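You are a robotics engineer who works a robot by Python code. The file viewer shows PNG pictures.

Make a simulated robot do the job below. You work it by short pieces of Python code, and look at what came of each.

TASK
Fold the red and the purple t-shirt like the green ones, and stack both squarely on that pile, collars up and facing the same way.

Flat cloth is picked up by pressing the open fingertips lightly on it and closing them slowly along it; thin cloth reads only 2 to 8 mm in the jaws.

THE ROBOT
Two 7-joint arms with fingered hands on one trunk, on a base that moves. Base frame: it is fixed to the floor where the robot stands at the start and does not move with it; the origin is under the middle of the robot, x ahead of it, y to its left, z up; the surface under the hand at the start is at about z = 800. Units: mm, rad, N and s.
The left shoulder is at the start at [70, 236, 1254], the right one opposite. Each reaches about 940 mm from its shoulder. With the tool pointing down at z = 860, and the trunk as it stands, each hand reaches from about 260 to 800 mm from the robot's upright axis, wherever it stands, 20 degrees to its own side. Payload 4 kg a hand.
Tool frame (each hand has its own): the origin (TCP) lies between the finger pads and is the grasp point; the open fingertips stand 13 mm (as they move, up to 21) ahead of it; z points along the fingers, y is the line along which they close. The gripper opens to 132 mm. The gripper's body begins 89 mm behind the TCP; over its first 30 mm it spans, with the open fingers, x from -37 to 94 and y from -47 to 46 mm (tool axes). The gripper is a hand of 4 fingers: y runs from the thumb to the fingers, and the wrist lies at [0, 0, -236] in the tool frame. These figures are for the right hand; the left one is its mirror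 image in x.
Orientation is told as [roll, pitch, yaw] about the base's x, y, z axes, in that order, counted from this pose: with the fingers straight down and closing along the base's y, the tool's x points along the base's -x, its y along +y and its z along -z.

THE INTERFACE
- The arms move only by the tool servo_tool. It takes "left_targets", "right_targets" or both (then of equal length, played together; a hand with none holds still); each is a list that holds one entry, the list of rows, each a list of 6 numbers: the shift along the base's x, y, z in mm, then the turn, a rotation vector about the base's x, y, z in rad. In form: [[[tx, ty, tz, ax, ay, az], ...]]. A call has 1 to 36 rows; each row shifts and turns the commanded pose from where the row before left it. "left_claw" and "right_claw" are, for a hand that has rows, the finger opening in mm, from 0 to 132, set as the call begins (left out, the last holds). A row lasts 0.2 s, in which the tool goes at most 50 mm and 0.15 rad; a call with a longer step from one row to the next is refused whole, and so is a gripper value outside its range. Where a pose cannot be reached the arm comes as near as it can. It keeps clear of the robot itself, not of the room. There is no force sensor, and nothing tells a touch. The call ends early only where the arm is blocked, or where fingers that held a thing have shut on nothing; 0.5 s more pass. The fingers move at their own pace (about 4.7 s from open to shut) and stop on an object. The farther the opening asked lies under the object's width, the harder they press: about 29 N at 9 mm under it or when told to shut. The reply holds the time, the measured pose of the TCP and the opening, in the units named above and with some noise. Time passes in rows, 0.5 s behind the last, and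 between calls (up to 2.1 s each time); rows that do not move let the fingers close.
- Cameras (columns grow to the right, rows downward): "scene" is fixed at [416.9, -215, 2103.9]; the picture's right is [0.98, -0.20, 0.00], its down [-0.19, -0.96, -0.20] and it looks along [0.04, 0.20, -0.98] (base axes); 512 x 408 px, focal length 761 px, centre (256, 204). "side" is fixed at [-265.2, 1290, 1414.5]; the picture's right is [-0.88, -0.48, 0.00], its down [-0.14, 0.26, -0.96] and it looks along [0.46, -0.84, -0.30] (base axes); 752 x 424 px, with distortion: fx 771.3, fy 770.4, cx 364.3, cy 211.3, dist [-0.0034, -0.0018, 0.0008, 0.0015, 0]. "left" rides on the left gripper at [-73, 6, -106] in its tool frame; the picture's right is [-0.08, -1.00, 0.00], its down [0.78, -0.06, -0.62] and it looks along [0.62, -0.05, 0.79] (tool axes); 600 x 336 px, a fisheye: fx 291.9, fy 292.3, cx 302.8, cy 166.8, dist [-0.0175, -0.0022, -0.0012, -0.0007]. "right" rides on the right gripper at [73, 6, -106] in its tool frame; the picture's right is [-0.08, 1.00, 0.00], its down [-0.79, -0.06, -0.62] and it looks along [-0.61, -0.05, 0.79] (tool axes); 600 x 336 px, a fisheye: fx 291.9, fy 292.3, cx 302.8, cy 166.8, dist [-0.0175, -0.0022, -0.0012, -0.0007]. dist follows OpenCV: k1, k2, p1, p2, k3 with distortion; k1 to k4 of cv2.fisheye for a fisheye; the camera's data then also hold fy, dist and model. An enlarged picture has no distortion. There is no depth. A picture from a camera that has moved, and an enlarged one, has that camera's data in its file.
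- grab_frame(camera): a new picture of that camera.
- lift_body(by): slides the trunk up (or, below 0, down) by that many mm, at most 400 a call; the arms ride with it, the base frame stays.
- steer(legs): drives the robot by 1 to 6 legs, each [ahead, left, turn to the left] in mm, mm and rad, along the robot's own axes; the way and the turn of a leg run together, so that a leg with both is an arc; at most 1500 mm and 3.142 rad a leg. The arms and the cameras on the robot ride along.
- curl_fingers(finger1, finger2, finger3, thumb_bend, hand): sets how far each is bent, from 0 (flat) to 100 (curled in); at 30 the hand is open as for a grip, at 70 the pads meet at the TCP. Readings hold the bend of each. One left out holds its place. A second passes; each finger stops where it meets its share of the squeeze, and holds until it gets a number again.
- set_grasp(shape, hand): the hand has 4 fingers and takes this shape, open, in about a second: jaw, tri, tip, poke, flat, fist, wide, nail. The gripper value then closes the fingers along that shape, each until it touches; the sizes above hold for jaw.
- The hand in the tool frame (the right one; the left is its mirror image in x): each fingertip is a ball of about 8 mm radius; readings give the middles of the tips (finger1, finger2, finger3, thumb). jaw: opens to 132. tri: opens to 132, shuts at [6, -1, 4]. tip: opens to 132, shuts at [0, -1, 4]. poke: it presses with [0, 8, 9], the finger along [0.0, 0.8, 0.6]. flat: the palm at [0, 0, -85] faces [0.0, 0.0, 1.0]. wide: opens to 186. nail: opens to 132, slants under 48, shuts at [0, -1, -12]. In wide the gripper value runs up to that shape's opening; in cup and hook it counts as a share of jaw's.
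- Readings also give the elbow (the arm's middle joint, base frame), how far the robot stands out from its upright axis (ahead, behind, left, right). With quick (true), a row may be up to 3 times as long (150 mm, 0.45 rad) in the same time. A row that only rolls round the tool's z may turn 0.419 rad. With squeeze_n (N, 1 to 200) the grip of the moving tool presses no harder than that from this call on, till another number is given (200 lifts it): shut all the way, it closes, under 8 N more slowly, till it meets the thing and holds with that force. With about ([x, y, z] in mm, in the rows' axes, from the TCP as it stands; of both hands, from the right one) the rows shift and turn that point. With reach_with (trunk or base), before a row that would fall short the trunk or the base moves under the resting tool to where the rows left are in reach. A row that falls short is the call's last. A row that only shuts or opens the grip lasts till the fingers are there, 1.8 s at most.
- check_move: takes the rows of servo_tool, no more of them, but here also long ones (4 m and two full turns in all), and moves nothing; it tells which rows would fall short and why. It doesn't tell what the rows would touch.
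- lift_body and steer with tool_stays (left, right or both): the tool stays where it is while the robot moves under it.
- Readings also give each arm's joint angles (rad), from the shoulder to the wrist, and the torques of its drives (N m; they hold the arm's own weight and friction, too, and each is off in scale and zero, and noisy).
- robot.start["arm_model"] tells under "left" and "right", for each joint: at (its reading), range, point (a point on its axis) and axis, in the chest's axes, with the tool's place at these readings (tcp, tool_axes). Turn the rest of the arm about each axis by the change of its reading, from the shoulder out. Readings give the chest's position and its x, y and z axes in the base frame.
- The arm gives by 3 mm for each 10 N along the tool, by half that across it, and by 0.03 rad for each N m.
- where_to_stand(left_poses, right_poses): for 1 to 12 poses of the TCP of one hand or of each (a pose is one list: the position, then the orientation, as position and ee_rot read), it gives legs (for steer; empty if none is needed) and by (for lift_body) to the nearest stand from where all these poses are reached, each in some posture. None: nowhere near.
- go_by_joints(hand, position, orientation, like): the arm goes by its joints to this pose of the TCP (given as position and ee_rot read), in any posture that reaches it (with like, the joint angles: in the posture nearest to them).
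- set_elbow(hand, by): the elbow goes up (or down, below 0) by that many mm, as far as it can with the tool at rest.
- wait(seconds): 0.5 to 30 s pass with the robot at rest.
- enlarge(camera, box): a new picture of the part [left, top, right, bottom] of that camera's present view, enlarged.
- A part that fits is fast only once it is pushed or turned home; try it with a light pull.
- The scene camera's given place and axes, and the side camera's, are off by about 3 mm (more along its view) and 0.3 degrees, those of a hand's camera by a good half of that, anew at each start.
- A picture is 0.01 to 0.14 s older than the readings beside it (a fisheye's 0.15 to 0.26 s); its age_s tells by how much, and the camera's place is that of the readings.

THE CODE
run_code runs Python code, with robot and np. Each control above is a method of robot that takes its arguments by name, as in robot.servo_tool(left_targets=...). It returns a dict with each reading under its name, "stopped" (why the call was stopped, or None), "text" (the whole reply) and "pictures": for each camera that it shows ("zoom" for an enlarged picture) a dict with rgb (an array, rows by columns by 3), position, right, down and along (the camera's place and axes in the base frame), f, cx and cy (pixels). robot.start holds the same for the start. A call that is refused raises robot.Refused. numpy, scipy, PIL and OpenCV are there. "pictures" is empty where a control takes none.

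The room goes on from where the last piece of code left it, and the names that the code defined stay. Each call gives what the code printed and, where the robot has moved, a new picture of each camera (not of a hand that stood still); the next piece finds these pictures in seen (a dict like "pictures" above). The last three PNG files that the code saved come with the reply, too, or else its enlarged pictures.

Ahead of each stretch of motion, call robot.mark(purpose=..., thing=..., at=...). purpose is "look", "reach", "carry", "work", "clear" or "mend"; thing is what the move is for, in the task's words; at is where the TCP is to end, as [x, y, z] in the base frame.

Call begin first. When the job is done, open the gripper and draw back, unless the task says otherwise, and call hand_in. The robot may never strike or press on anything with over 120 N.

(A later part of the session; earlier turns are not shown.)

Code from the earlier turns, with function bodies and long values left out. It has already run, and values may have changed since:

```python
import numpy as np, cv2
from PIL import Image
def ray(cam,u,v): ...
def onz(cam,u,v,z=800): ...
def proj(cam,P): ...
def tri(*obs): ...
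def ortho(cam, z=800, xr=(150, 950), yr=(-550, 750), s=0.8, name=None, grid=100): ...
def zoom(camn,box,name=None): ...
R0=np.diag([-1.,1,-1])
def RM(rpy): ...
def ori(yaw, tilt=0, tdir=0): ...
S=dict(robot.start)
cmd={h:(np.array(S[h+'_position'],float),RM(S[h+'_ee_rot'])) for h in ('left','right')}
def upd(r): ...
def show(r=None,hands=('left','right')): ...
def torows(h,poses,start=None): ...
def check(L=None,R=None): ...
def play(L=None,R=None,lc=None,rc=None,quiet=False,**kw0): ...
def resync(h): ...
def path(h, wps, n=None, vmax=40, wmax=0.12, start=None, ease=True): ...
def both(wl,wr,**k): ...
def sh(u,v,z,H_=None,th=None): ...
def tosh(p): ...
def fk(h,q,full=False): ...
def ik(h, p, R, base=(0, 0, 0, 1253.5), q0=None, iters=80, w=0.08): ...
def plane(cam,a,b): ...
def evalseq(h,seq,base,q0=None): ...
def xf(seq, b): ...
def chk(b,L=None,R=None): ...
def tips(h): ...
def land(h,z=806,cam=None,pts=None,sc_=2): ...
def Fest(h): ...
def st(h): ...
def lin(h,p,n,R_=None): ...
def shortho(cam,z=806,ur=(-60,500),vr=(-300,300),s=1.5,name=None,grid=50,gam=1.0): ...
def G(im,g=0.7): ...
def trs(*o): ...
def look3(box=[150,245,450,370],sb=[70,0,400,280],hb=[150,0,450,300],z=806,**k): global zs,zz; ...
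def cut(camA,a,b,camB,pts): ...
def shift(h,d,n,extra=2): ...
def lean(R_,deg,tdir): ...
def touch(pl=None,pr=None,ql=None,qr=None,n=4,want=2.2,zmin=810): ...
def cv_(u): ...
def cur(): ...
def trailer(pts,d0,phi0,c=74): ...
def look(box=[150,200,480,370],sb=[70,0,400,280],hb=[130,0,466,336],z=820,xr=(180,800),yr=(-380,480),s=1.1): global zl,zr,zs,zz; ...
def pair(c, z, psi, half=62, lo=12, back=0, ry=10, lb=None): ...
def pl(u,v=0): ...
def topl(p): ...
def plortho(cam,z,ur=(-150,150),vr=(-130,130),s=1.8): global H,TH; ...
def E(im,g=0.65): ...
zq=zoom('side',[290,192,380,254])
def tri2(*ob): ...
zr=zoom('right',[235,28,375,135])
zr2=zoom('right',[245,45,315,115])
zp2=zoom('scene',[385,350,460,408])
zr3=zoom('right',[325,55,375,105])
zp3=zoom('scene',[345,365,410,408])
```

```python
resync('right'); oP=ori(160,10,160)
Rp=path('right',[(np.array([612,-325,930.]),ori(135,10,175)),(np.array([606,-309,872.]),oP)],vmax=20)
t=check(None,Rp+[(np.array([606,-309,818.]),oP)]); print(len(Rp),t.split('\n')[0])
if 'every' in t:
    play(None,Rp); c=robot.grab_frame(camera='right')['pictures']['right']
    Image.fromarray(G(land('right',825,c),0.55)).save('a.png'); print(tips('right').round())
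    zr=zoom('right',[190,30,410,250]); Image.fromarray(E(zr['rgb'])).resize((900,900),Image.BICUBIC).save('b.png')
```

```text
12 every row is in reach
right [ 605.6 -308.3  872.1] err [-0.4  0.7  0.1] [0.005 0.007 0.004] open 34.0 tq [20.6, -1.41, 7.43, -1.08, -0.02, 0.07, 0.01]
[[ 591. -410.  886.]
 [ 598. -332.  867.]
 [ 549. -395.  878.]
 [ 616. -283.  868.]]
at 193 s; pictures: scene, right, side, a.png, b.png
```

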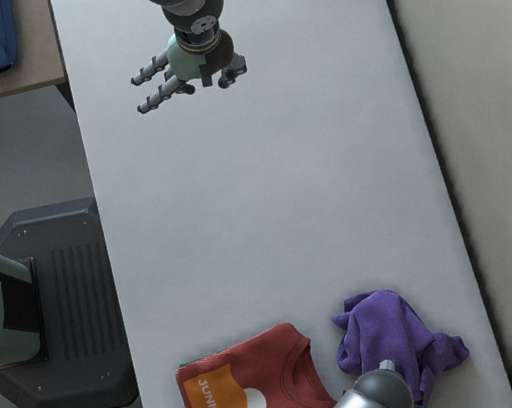

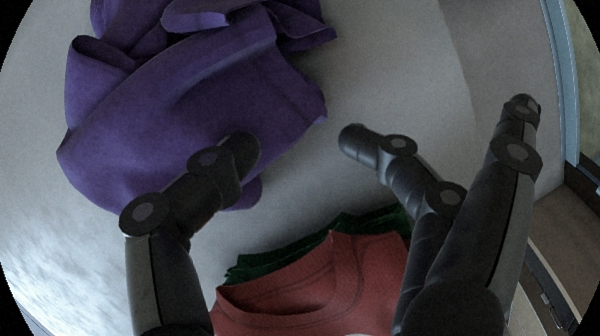

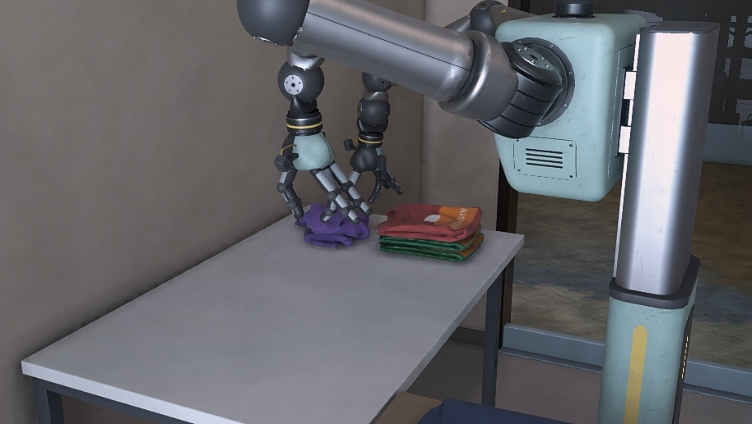

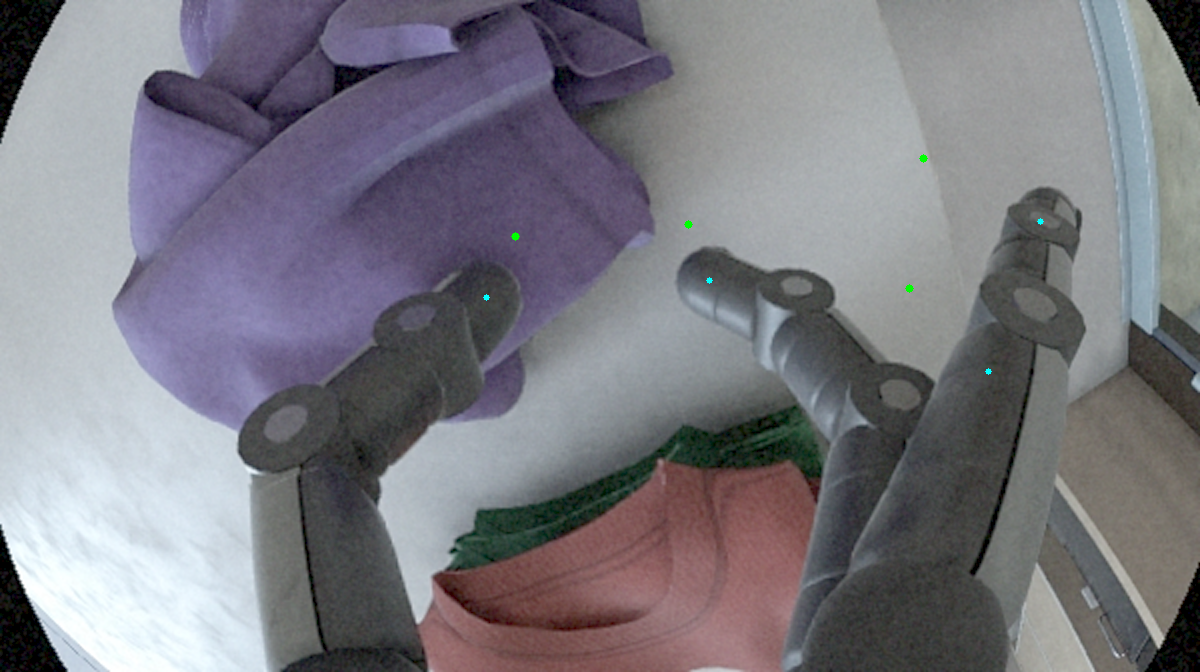

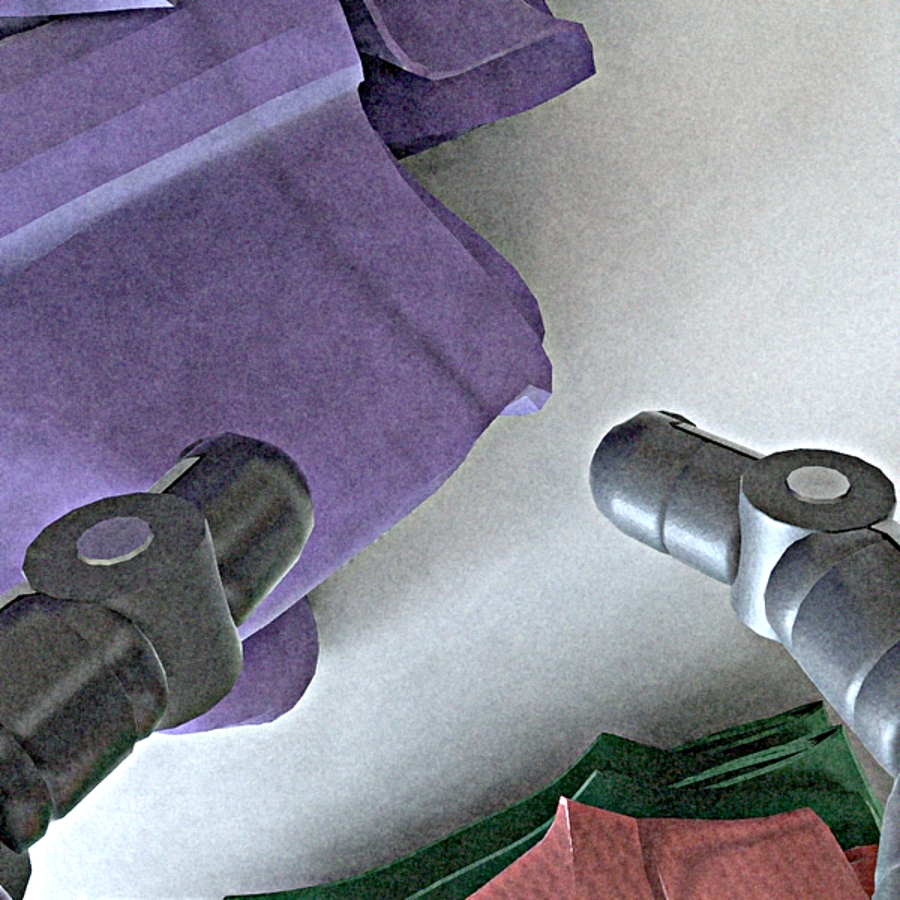

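```python
touch(None,(607,-308,818),n=6,want=1.5,zmin=812)
a=zoom('right',[190,30,410,250])
ty=(cmd['right'][1].as_matrix()@R0)[:,1]
play(None,shift('right',np.r_[-ty[:2]*12,0],6,2),rc=0)
b_=zoom('right',[190,30,410,250])
play(None,path('right',[(np.array([616,-296,900.]),oP)],vmax=20))
c=zoom('right',[130,0,466,336])
Image.fromarray(np.hstack([E(a['rgb']),E(b_['rgb'])])).save('a.png'); Image.fromarray(E(c['rgb'])).resize((900,900),Image.BICUBIC).save('b.png')
```

```text
right z 818.0 give 4.1
right [ 611.5 -294.7  822.4] err [0.4 2.  4.4] [ 0.008 -0.004  0.001] open 1.0 tq [15.5, -0.68, 4.96, 0.01, 0.0, 0.21, 0.01]
right [ 615.6 -295.4  899.7] err [-0.4  0.6 -0.3] [0.002 0.001 0.002] open 1.1 tq [21.55, -1.62, 8.13, -1.11, -0.01, 0.03, -0.01]
at 200 s; pictures: scene, right, side, a.png, b.png
```

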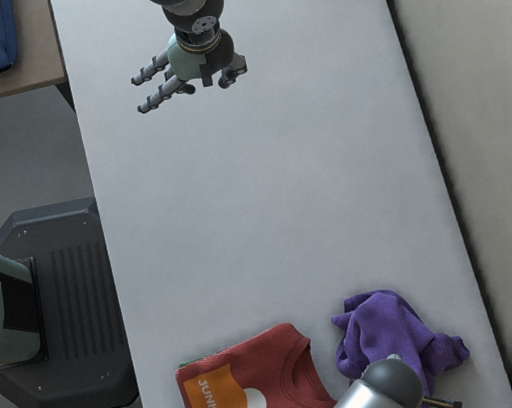

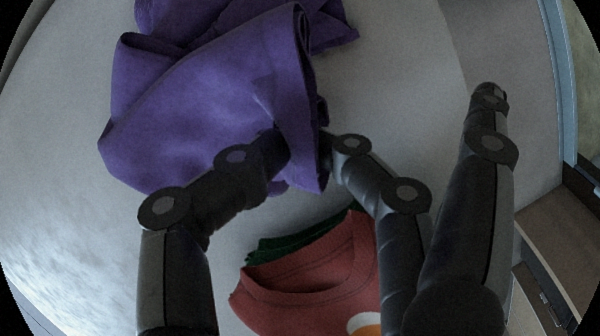

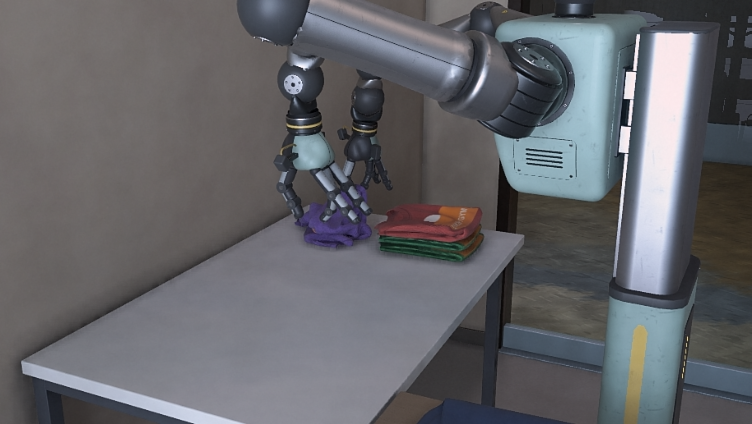

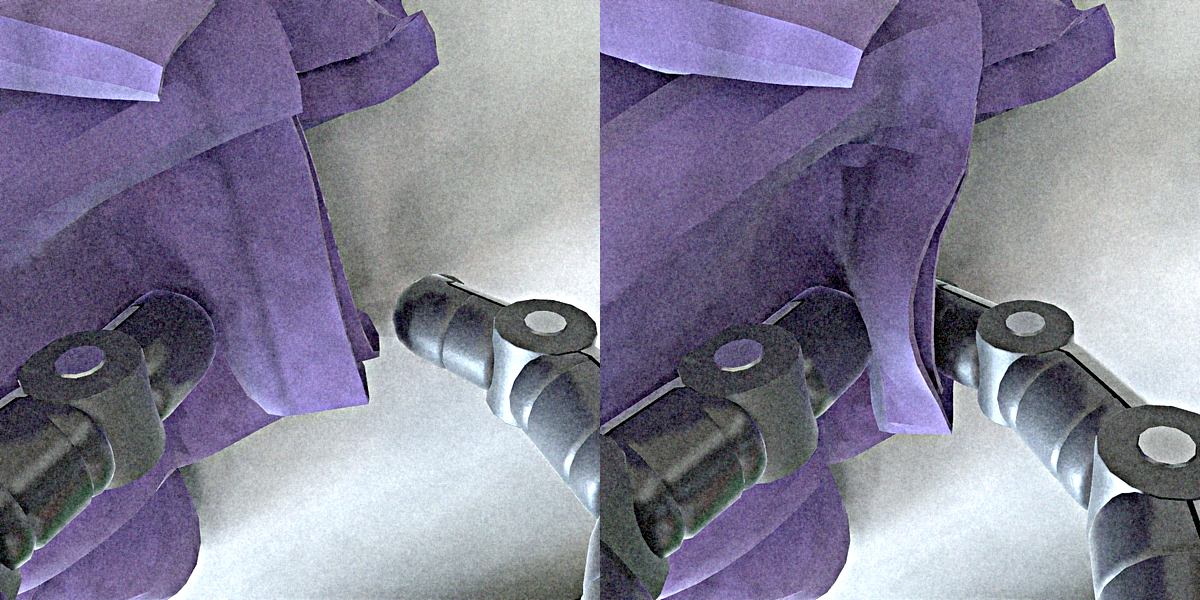

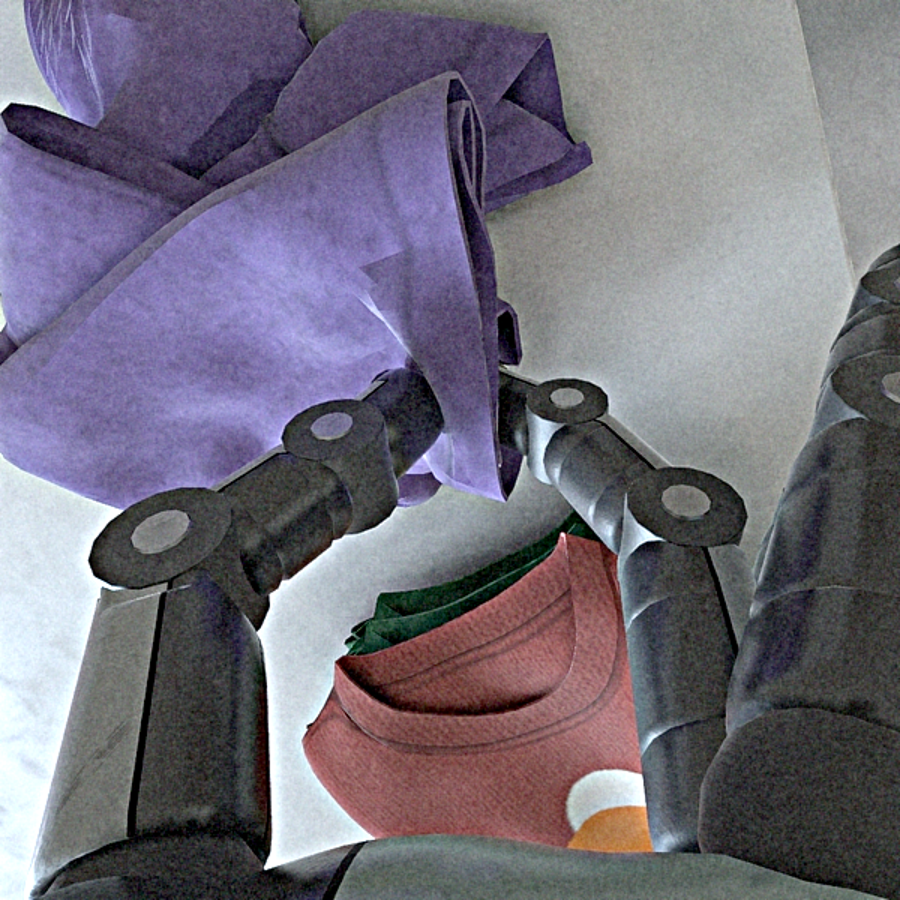

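```python
robot.mark(purpose='carry',thing='purple t-shirt, lift it to hang free',at=[560.,20.,1370.])
Rp=path('right',[(np.array([640,-255,1010.]),ori(165,20,170)),(np.array([640,-170,1160.]),ori(180,42,185)),(np.array([600,-60,1300.]),ori(195,62,198)),(np.array([560,20,1370.]),ori(205,72,205))],vmax=32)
t=check(None,Rp); print(len(Rp),t.split('\n')[0])
if 'every' in t:
    play(None,Rp); robot.wait(seconds=1)
    zz=zoom('side',[200,0,480,320]); Image.fromarray(E(zz['rgb'])).save('a.png')
```

```text
21 every row is in reach
right [ 560.2   21.4 1370.3] err [0.2 1.4 0.3] [0.    0.007 0.004] open 1.1 tq [14.07, 0.27, 6.84, -4.77, 0.69, -0.94, -0.04]
at 206 s; pictures: scene, right, side, a.png
```

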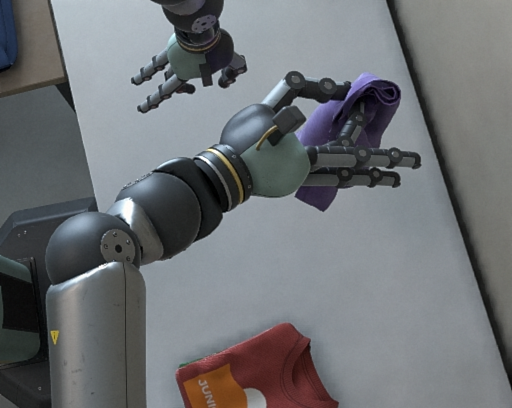

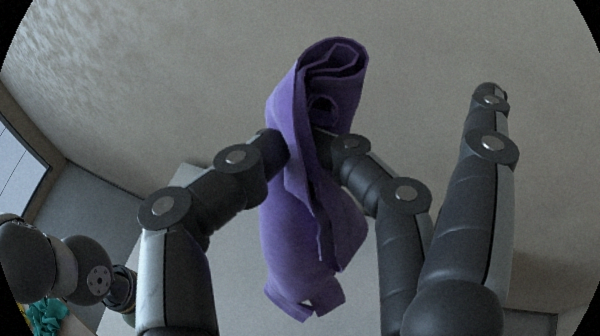

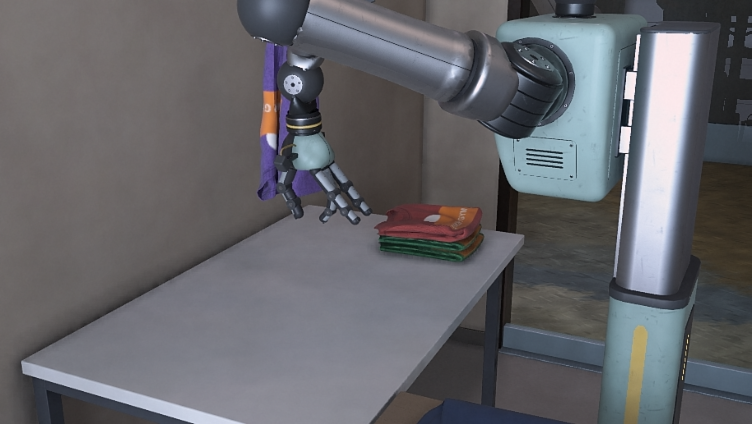

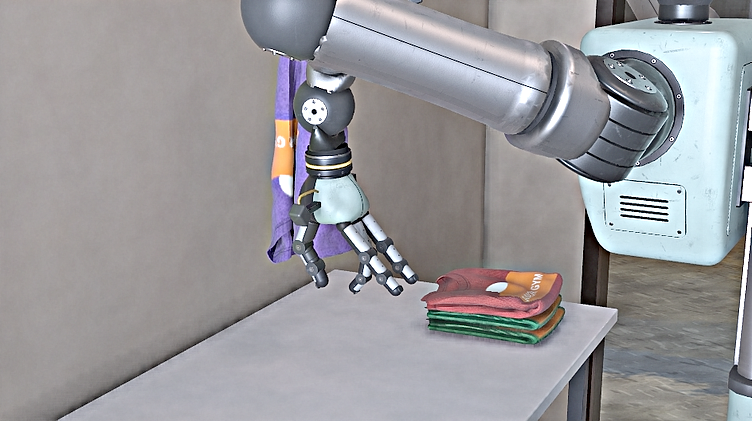

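```python
zr=zoom('right',[225,25,415,215]); Image.fromarray(E(cv2.GaussianBlur(zr['rgb'],(0,0),0.7),0.6)).resize((1000,1000),Image.BICUBIC).save('a.png')
zr2=zoom('right',[225,150,410,335]); Image.fromarray(E(cv2.GaussianBlur(zr2['rgb'],(0,0),0.7),0.6)).resize((1000,1000),Image.BICUBIC).save('b.png')
zs=zoom('scene',[285,60,425,220]); Image.fromarray(E(zs['rgb'])).resize((1024,816),Image.BICUBIC).save('c.png')
```

```text
at 208 s; pictures: a.png, b.png, c.png
```

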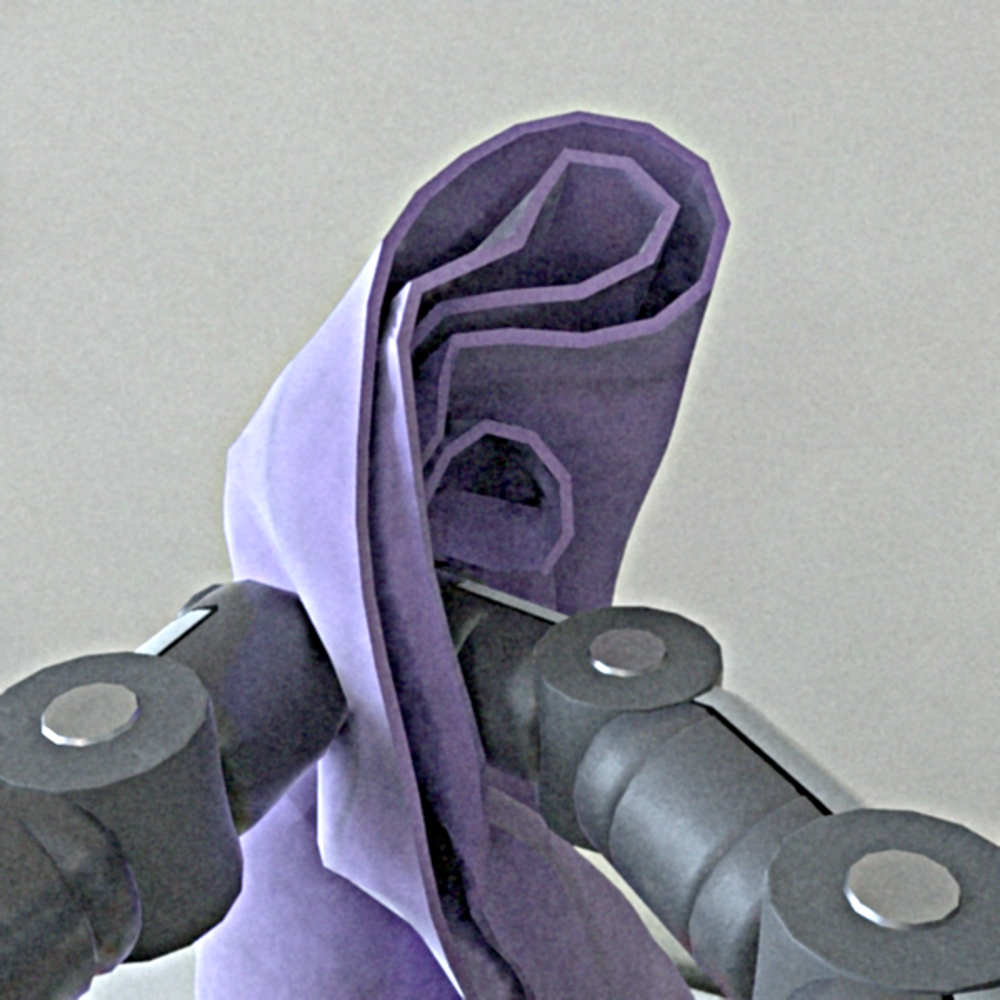

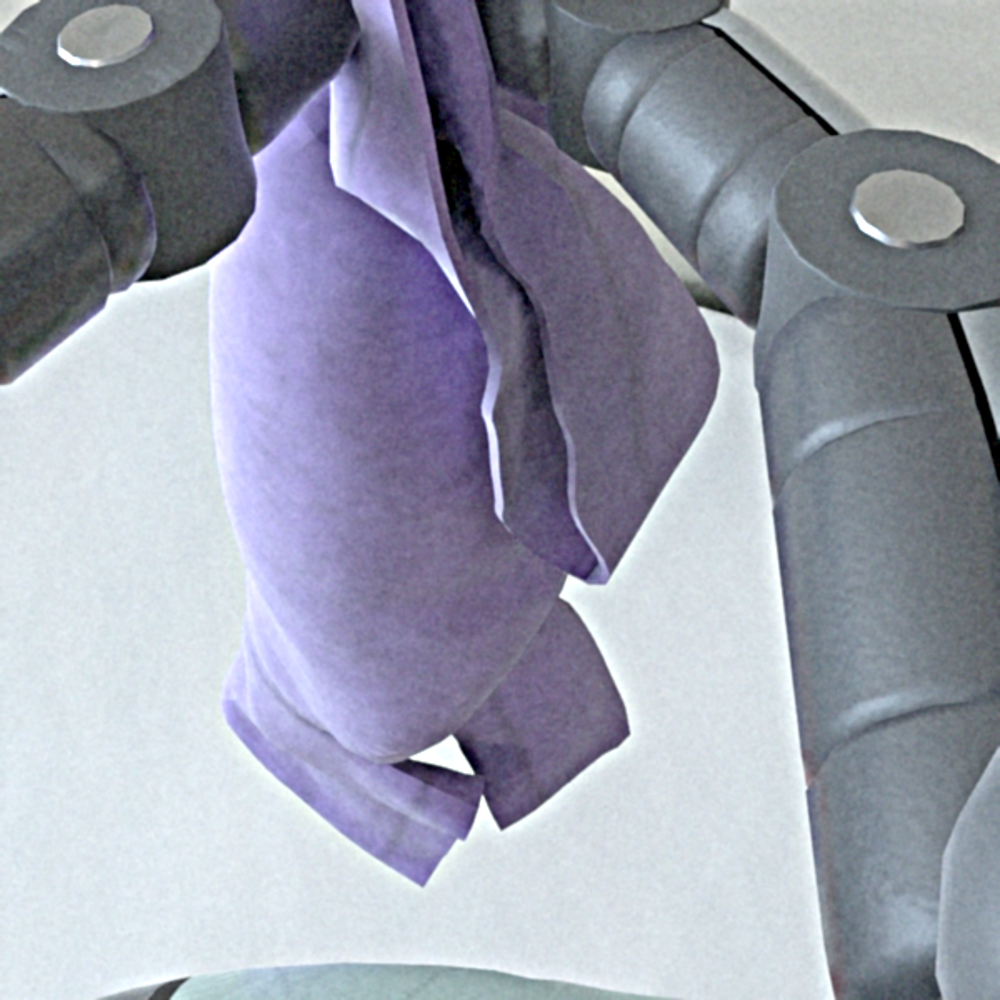

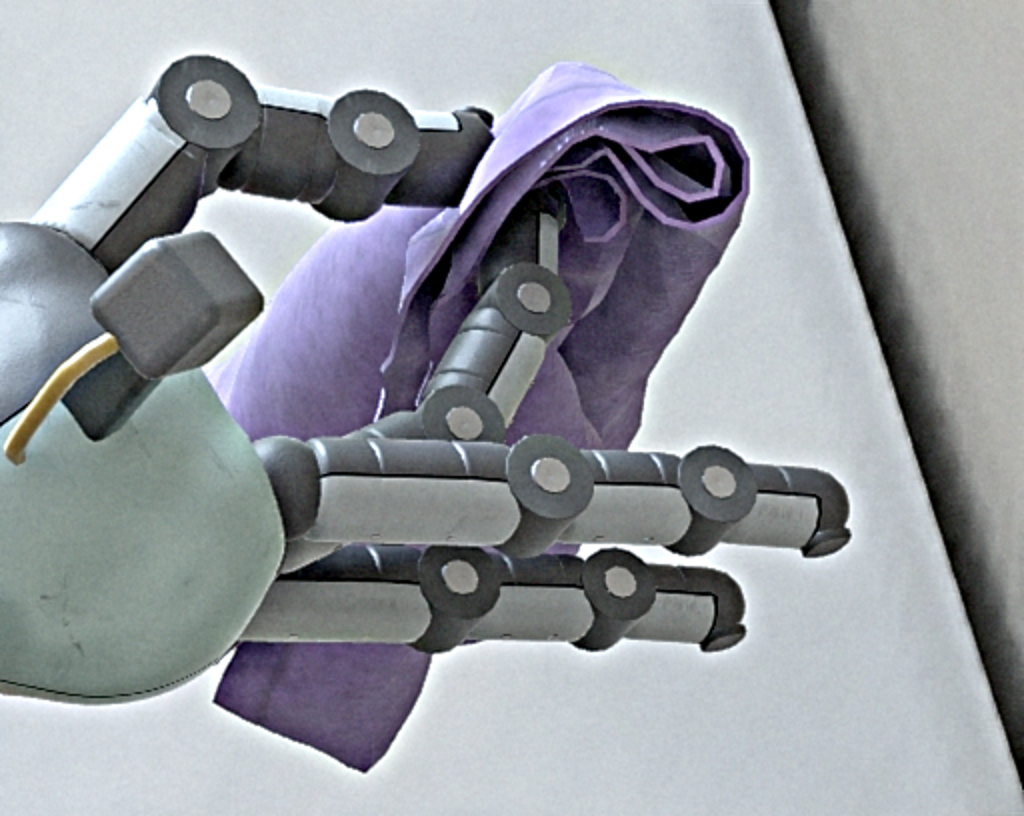

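```python
robot.mark(purpose='reach',thing='purple t-shirt, free hem corner',at=[500.,60.,1060.])
oLs=ori(95,52,95)
Lp,Rp=both([(np.array([450,240,1040.]),ori(92,28,92)),(np.array([490,190,1070.]),oLs)],
           [(np.array([535,0,1260.]),ori(155,42,215)),(np.array([505,-5,1140.]),ori(97,15,260))],vmax=26,wmax=0.12)
t=check(Lp,Rp); print(len(Rp),t.split('\n')[0])
if 'every' in t:
    play(Lp,Rp,lc=44); robot.wait(seconds=0.5)
    zl=zoom('left',[150,0,486,336]); zr=zoom('right',[130,0,466,336]); Image.fromarray(np.hstack([E(zl['rgb']),E(zr['rgb'])])).save('a.png')
    zz=zoom('side',[200,60,480,300]); Image.fromarray(E(zz['rgb'])).save('b.png')
```

```text
22 every row is in reach
left [ 490.5  191.6 1070. ] err [ 0.5  1.6 -0. ] [-0.001  0.004  0.003] open 43.6 tq [12.35, -4.33, 9.2, -0.63, 1.12, 0.39, 0.14]
right [ 505.1   -4.5 1140.4] err [0.1 0.5 0.4] [ 0.004 -0.005  0.004] open 1.0 tq [18.76, 1.18, 7.85, -3.12, 0.48, 0.12, 0.09]
at 214 s; pictures: scene, right, left, side, a.png, b.png
```

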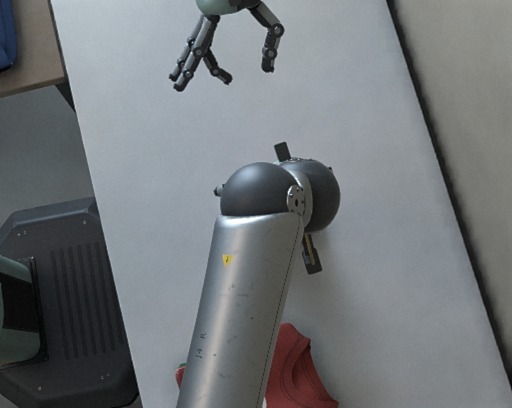

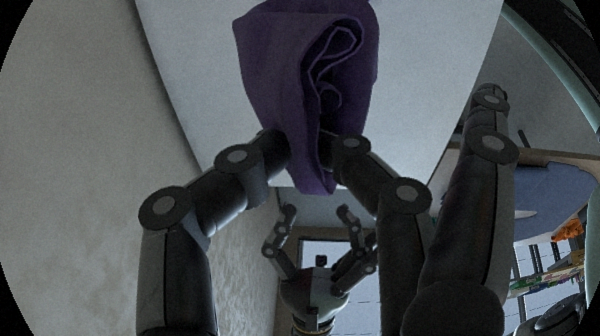

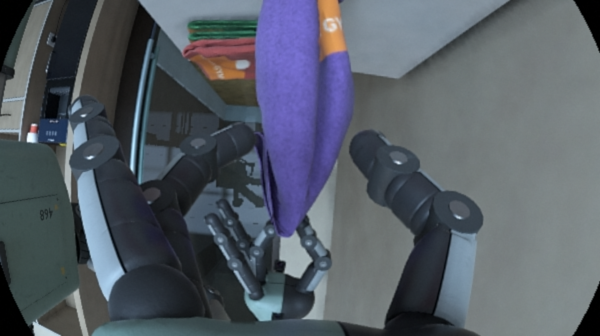

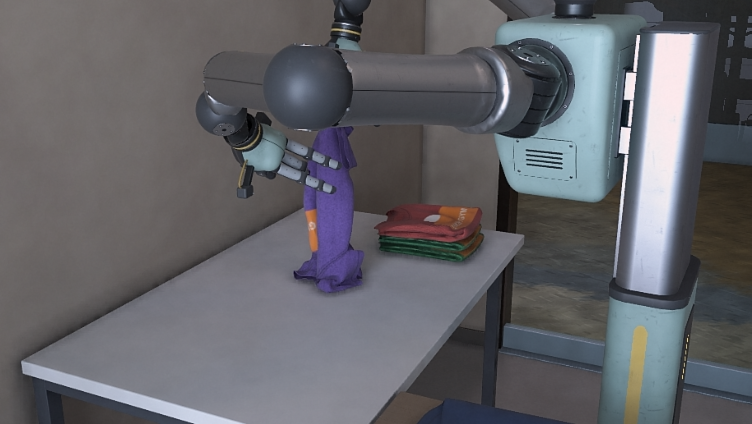

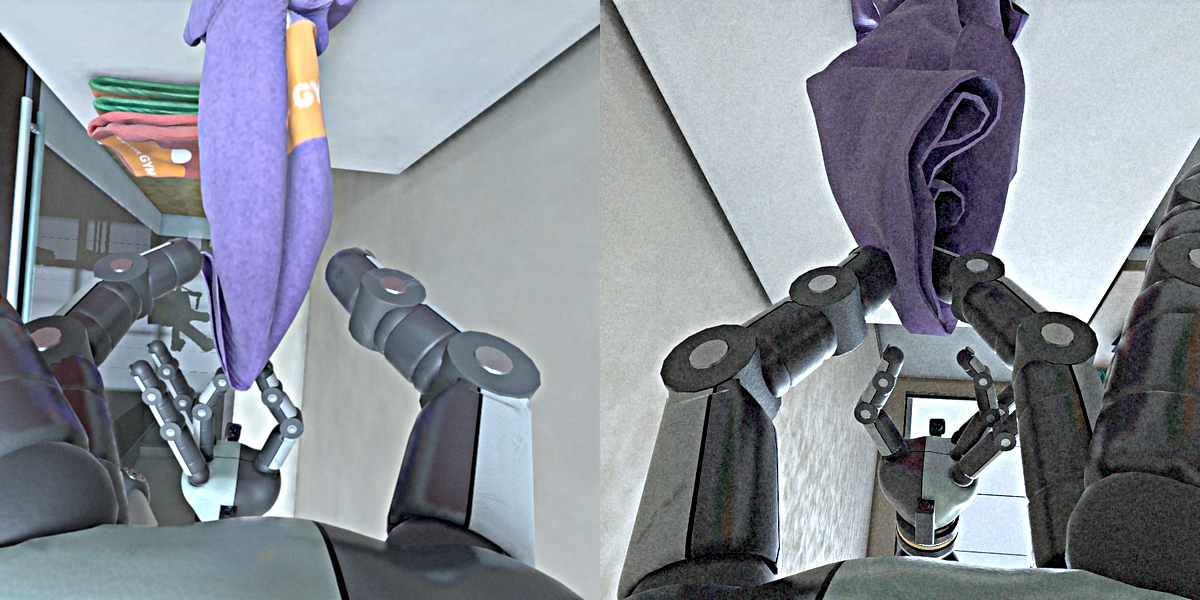

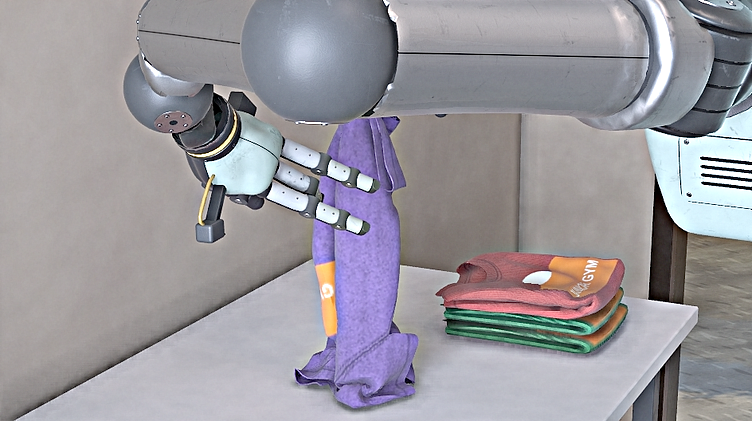

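```python
zl=zoom('left',[225,110,345,250]); Image.fromarray(E(zl['rgb'])).resize((900,900),Image.BICUBIC).save('a.png')
zz=zoom('side',[305,120,385,185]); Image.fromarray(E(zz['rgb'])).save('b.png')
```

```text
at 214 s; pictures: a.png, b.png
```

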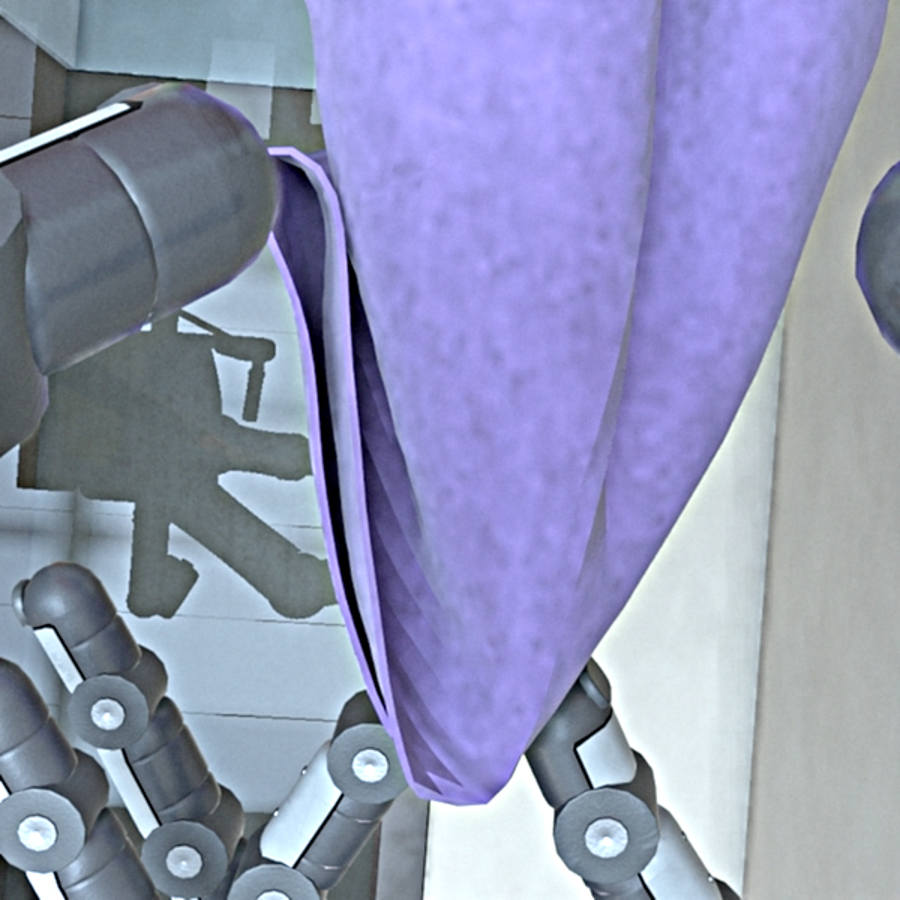

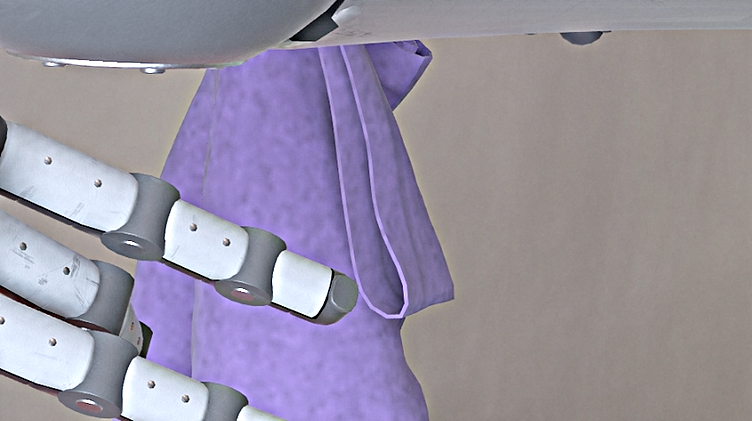

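```python
print('corner',tri2((zl,187,100),(zz,395,317)))
print('inner',tri2((zl,230,165),(zz,352,250)),'outer',tri2((zl,200,205),(zz,378,222)))
print('inner hi',tri2((zl,243,370),(zz,330,100)))
print(tips('left').round())
```

```text
corner ([464.6, 12.7, 1045.5], [0.4, 0.4])
inner ([477.3, 15.3, 1063.4], [2.6, 2.6]) outer ([470.2, 12.0, 1073.1], [1.7, 1.7])
inner hi ([482.9, 19.1, 1112.2], [0.2, 0.2])
[[ 387.  205. 1059.]
 [ 461.  184. 1067.]
 [ 393.  176. 1093.]
 [ 522.  191. 1068.]]
at 214 s; pictures: none, as the robot has not moved
```

```python
oLs=ori(90,58,90)
Lp,Rp=both([(np.array([385,105,1060.]),oLs)],[(np.array([395,-5,1125.]),lean(ori(97,18,265),8,180))],vmax=16)
t=check(Lp,Rp); print(len(Rp),t.split('\n')[0])
if 'every' in t:
    play(Lp,Rp,lc=30); robot.wait(seconds=0.5)
    zl=zoom('left',[190,60,420,300]); Image.fromarray(E(zl['rgb'])).resize((900,900),Image.BICUBIC).save('a.png')
    zz=zoom('side',[310,100,460,230]); Image.fromarray(E(zz['rgb'])).save('b.png')
```

```text
11 every row is in reach
left [ 385.4  106.1 1059.7] err [ 0.4  1.1 -0.3] [0.001 0.004 0.004] open 29.5 tq [9.72, -3.11, 7.92, 0.41, 1.43, 0.41, 0.07]
right [ 394.9   -4.5 1125.5] err [-0.1  0.5  0.5] [ 0.001 -0.001  0.001] open 1.0 tq [15.16, -0.46, 7.68, -3.46, 0.41, -0.09, 0.13]
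at 217 s; pictures: scene, right, left, side, a.png, b.png
```

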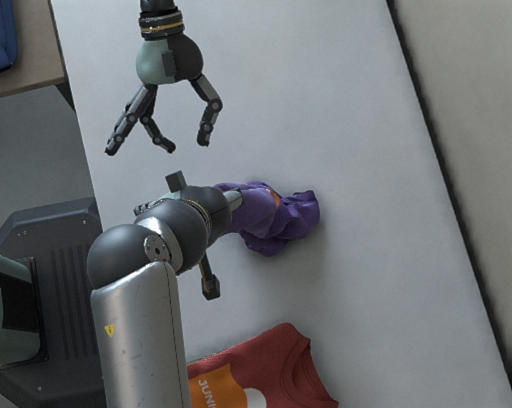

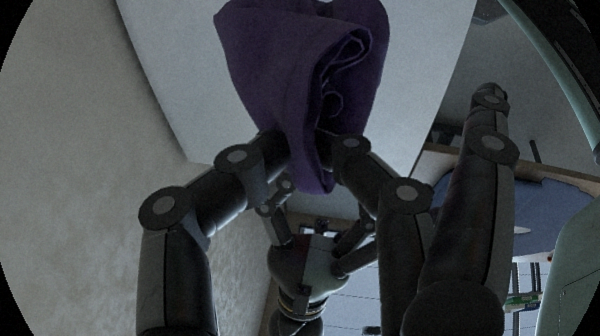

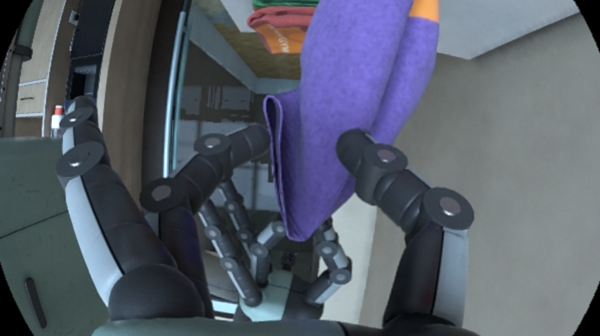

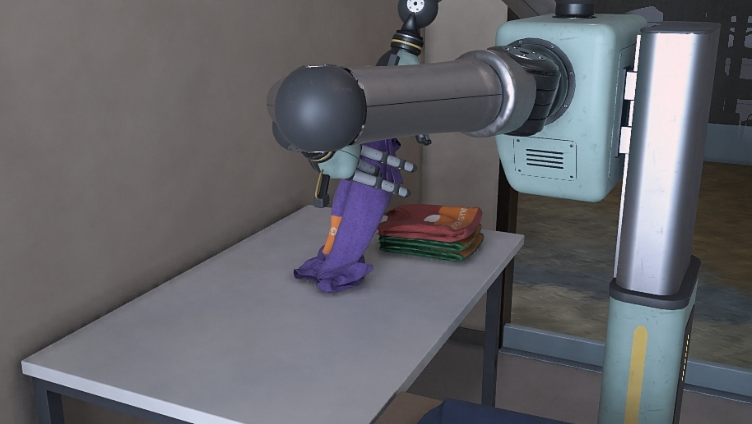

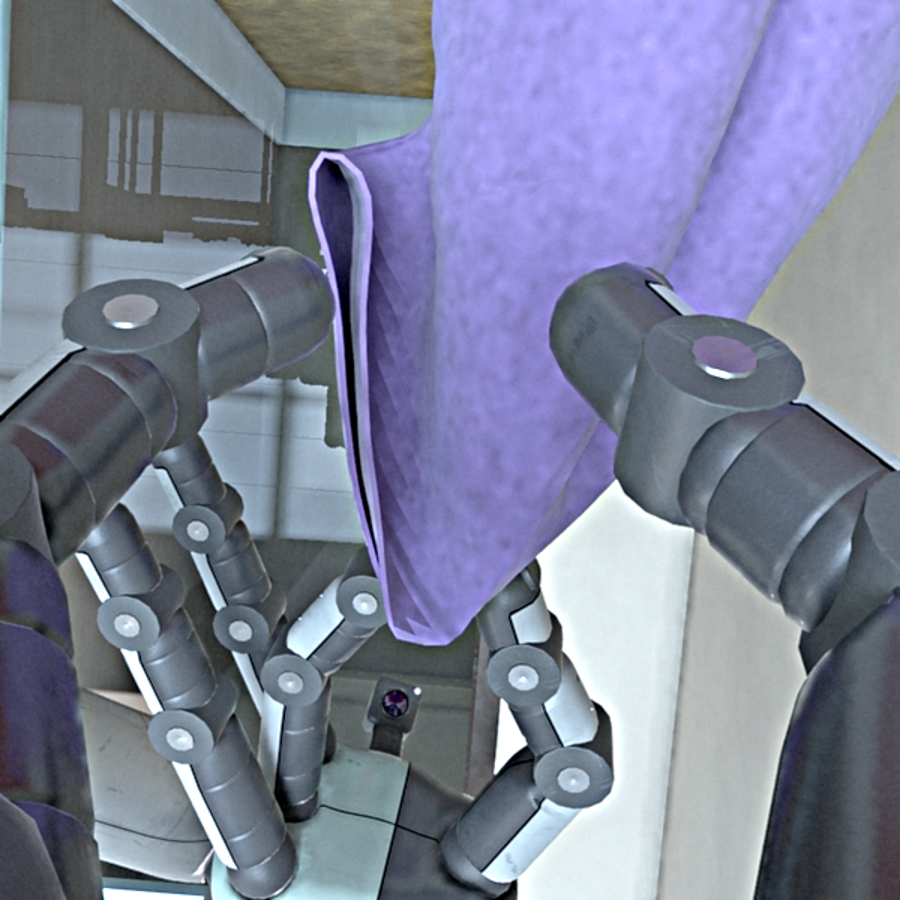

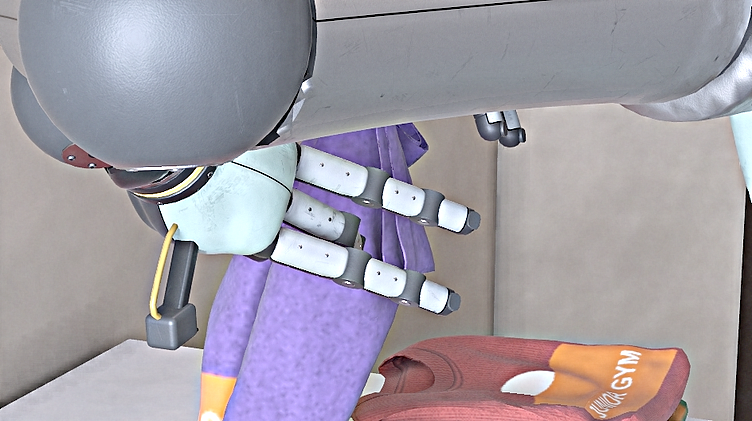

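```python
def ony(cam,u,v,y):
    o_,d=ray(cam,u,v); return o_+d*(y-o_[1])/d[1]
for p in [(220,103),(210,130),(246,140),(288,140)]: print(ony(zl,*p,14).round(1))
print(tri2((zl,246,200),(zz,385,245)),tri2((zl,220,200),(zz,402,245)))
A=ony(zl,220,103,14); xin=ony(zl,246,140,14)[0]
oLg=ori(106,60,106); Tl=oLg.as_matrix()@R0
thumb=np.array([xin+9,-1,A[2]+17]); P=thumb+Tl[:,1]*21-Tl[:,2]*4
print(P)
Lp=path('left',[(P-Tl[:,2]*45+np.array([-3,0,-18]),oLg),(P,oLg)],vmax=14)
t=check(Lp,None); print(len(Lp),t.split('\n')[0])
if 'every' in t:
    play(Lp,None,lc=24)
    zl=zoom('left',[190,40,420,270]); Image.fromarray(E(zl['rgb'])).resize((900,900),Image.BICUBIC).save('a.png')
    zz=zoom('side',[310,100,460,230]); Image.fromarray(E(zz['rgb'])).save('b.png')
```

```text
[ 362.4   14.  1025.5]
[ 359.6   14.  1034.7]
[ 371.9   14.  1037.2]
[ 386.1   14.  1036.1]
([371.0, 29.9, 1052.7], [5.2, 5.2]) ([362.4, 24.9, 1053.0], [5.6, 5.6])
[ 359.7469526    -3.45847628 1044.54202013]
11 left hand would fall short: row 5, 6, 7 (row 5: joint 4 at its end (1 is at the shoulder); short by 13.0 mm and 0.052 rad; the last pose is in reach with the trunk moved by 50.0 mm; with reach_with the robot looks for a place from which the rows are in reach)
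at 217 s; pictures: scene, side
```

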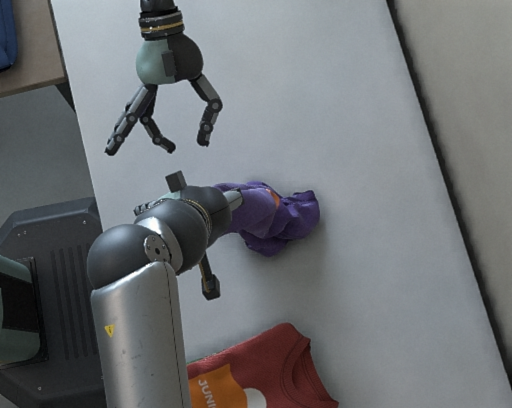

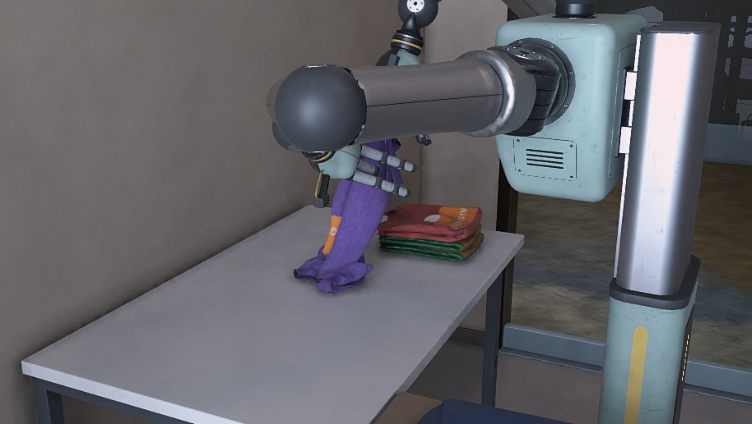

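```python
b=(-190,40,0.05,1254)
t=chk(b,[cmd['left']]+Lp,[cmd['right']]*(len(Lp)+1)); print(t)
if 'every' in t:
    r=robot.steer(legs=[[-180,38,0.057]],tool_stays='both'); upd(r); print(r['stopped'],S['robot x, y, heading'],S['chest position']); show()
    resync('left'); resync('right')
    zl=zoom('left',[190,60,420,300]); Image.fromarray(E(zl['rgb'])).resize((900,900),Image.BICUBIC).save('a.png')
```

```text
every row is in reach
None [-189.7, 41.1, 0.05] [-185.5, 42.7, 1254.8]
left [ 386.   105.7 1059. ] err [ 1.   0.7 -1. ] [-0.006  0.003 -0.   ] open 29.5 tq [18.15, -0.46, 10.11, -0.96, 1.38, 0.24, 0.14]
right [ 395.5   -5.5 1124.6] err [ 0.5 -0.5 -0.4] [ 0.007 -0.003  0.004] open 1.0 tq [19.88, -0.41, 8.92, -2.01, 0.69, -0.04, 0.12]
at 222 s; pictures: scene, side, a.png
```

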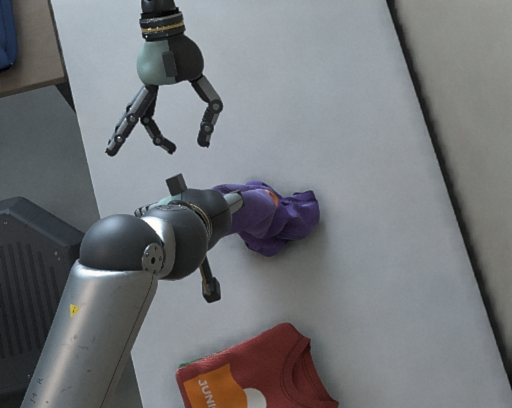

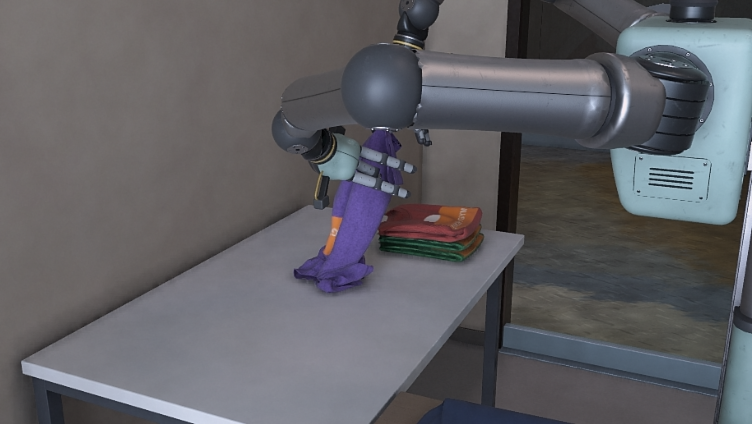

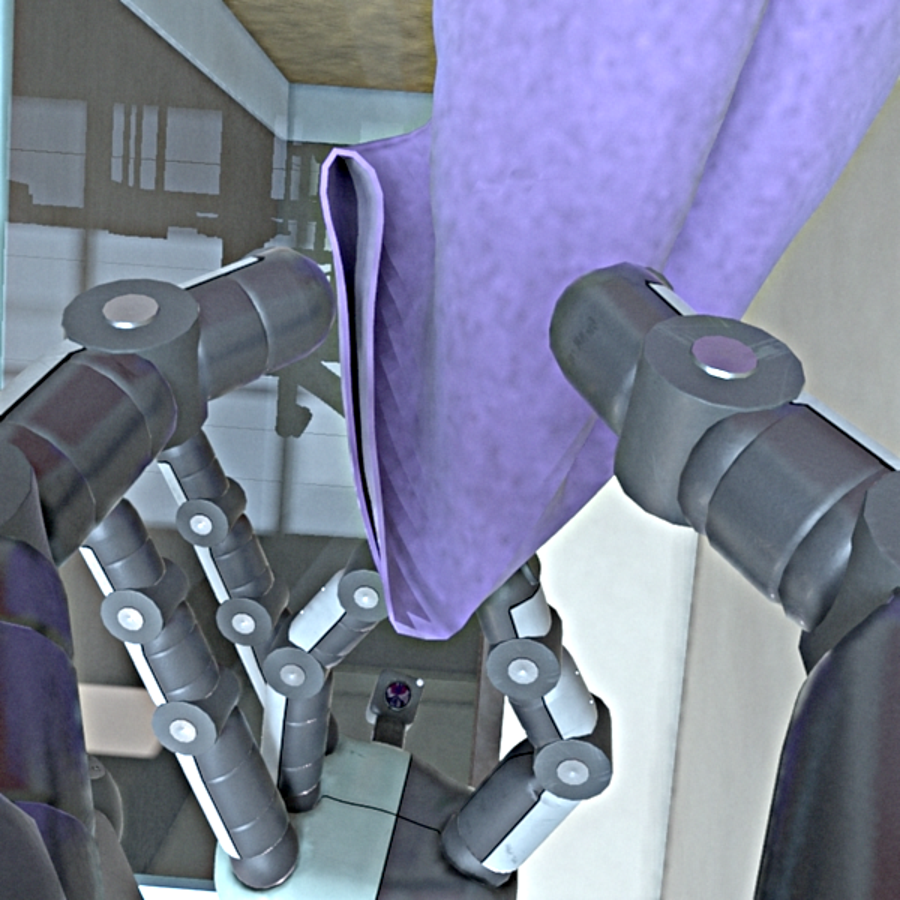

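```python
zl0=zl
Lp=path('left',[(P-Tl[:,2]*52+np.array([0,0,-22]),oLg)],vmax=14)
play(Lp,None,lc=24)
zl=zoom('left',[190,40,420,270]); Image.fromarray(E(zl['rgb'])).resize((900,900),Image.BICUBIC).save('a.png')
zz=zoom('side',[310,100,460,230]); Image.fromarray(E(zz['rgb'])).save('b.png')
```

```text
left [ 347.4   41.2 1048.8] err [0.1 1.4 0.3] [ 0.002  0.001 -0.003] open 24.6 tq [16.92, -0.33, 9.95, -0.19, 1.66, 0.21, 0.16]
at 225 s; pictures: scene, left, side, a.png, b.png
```

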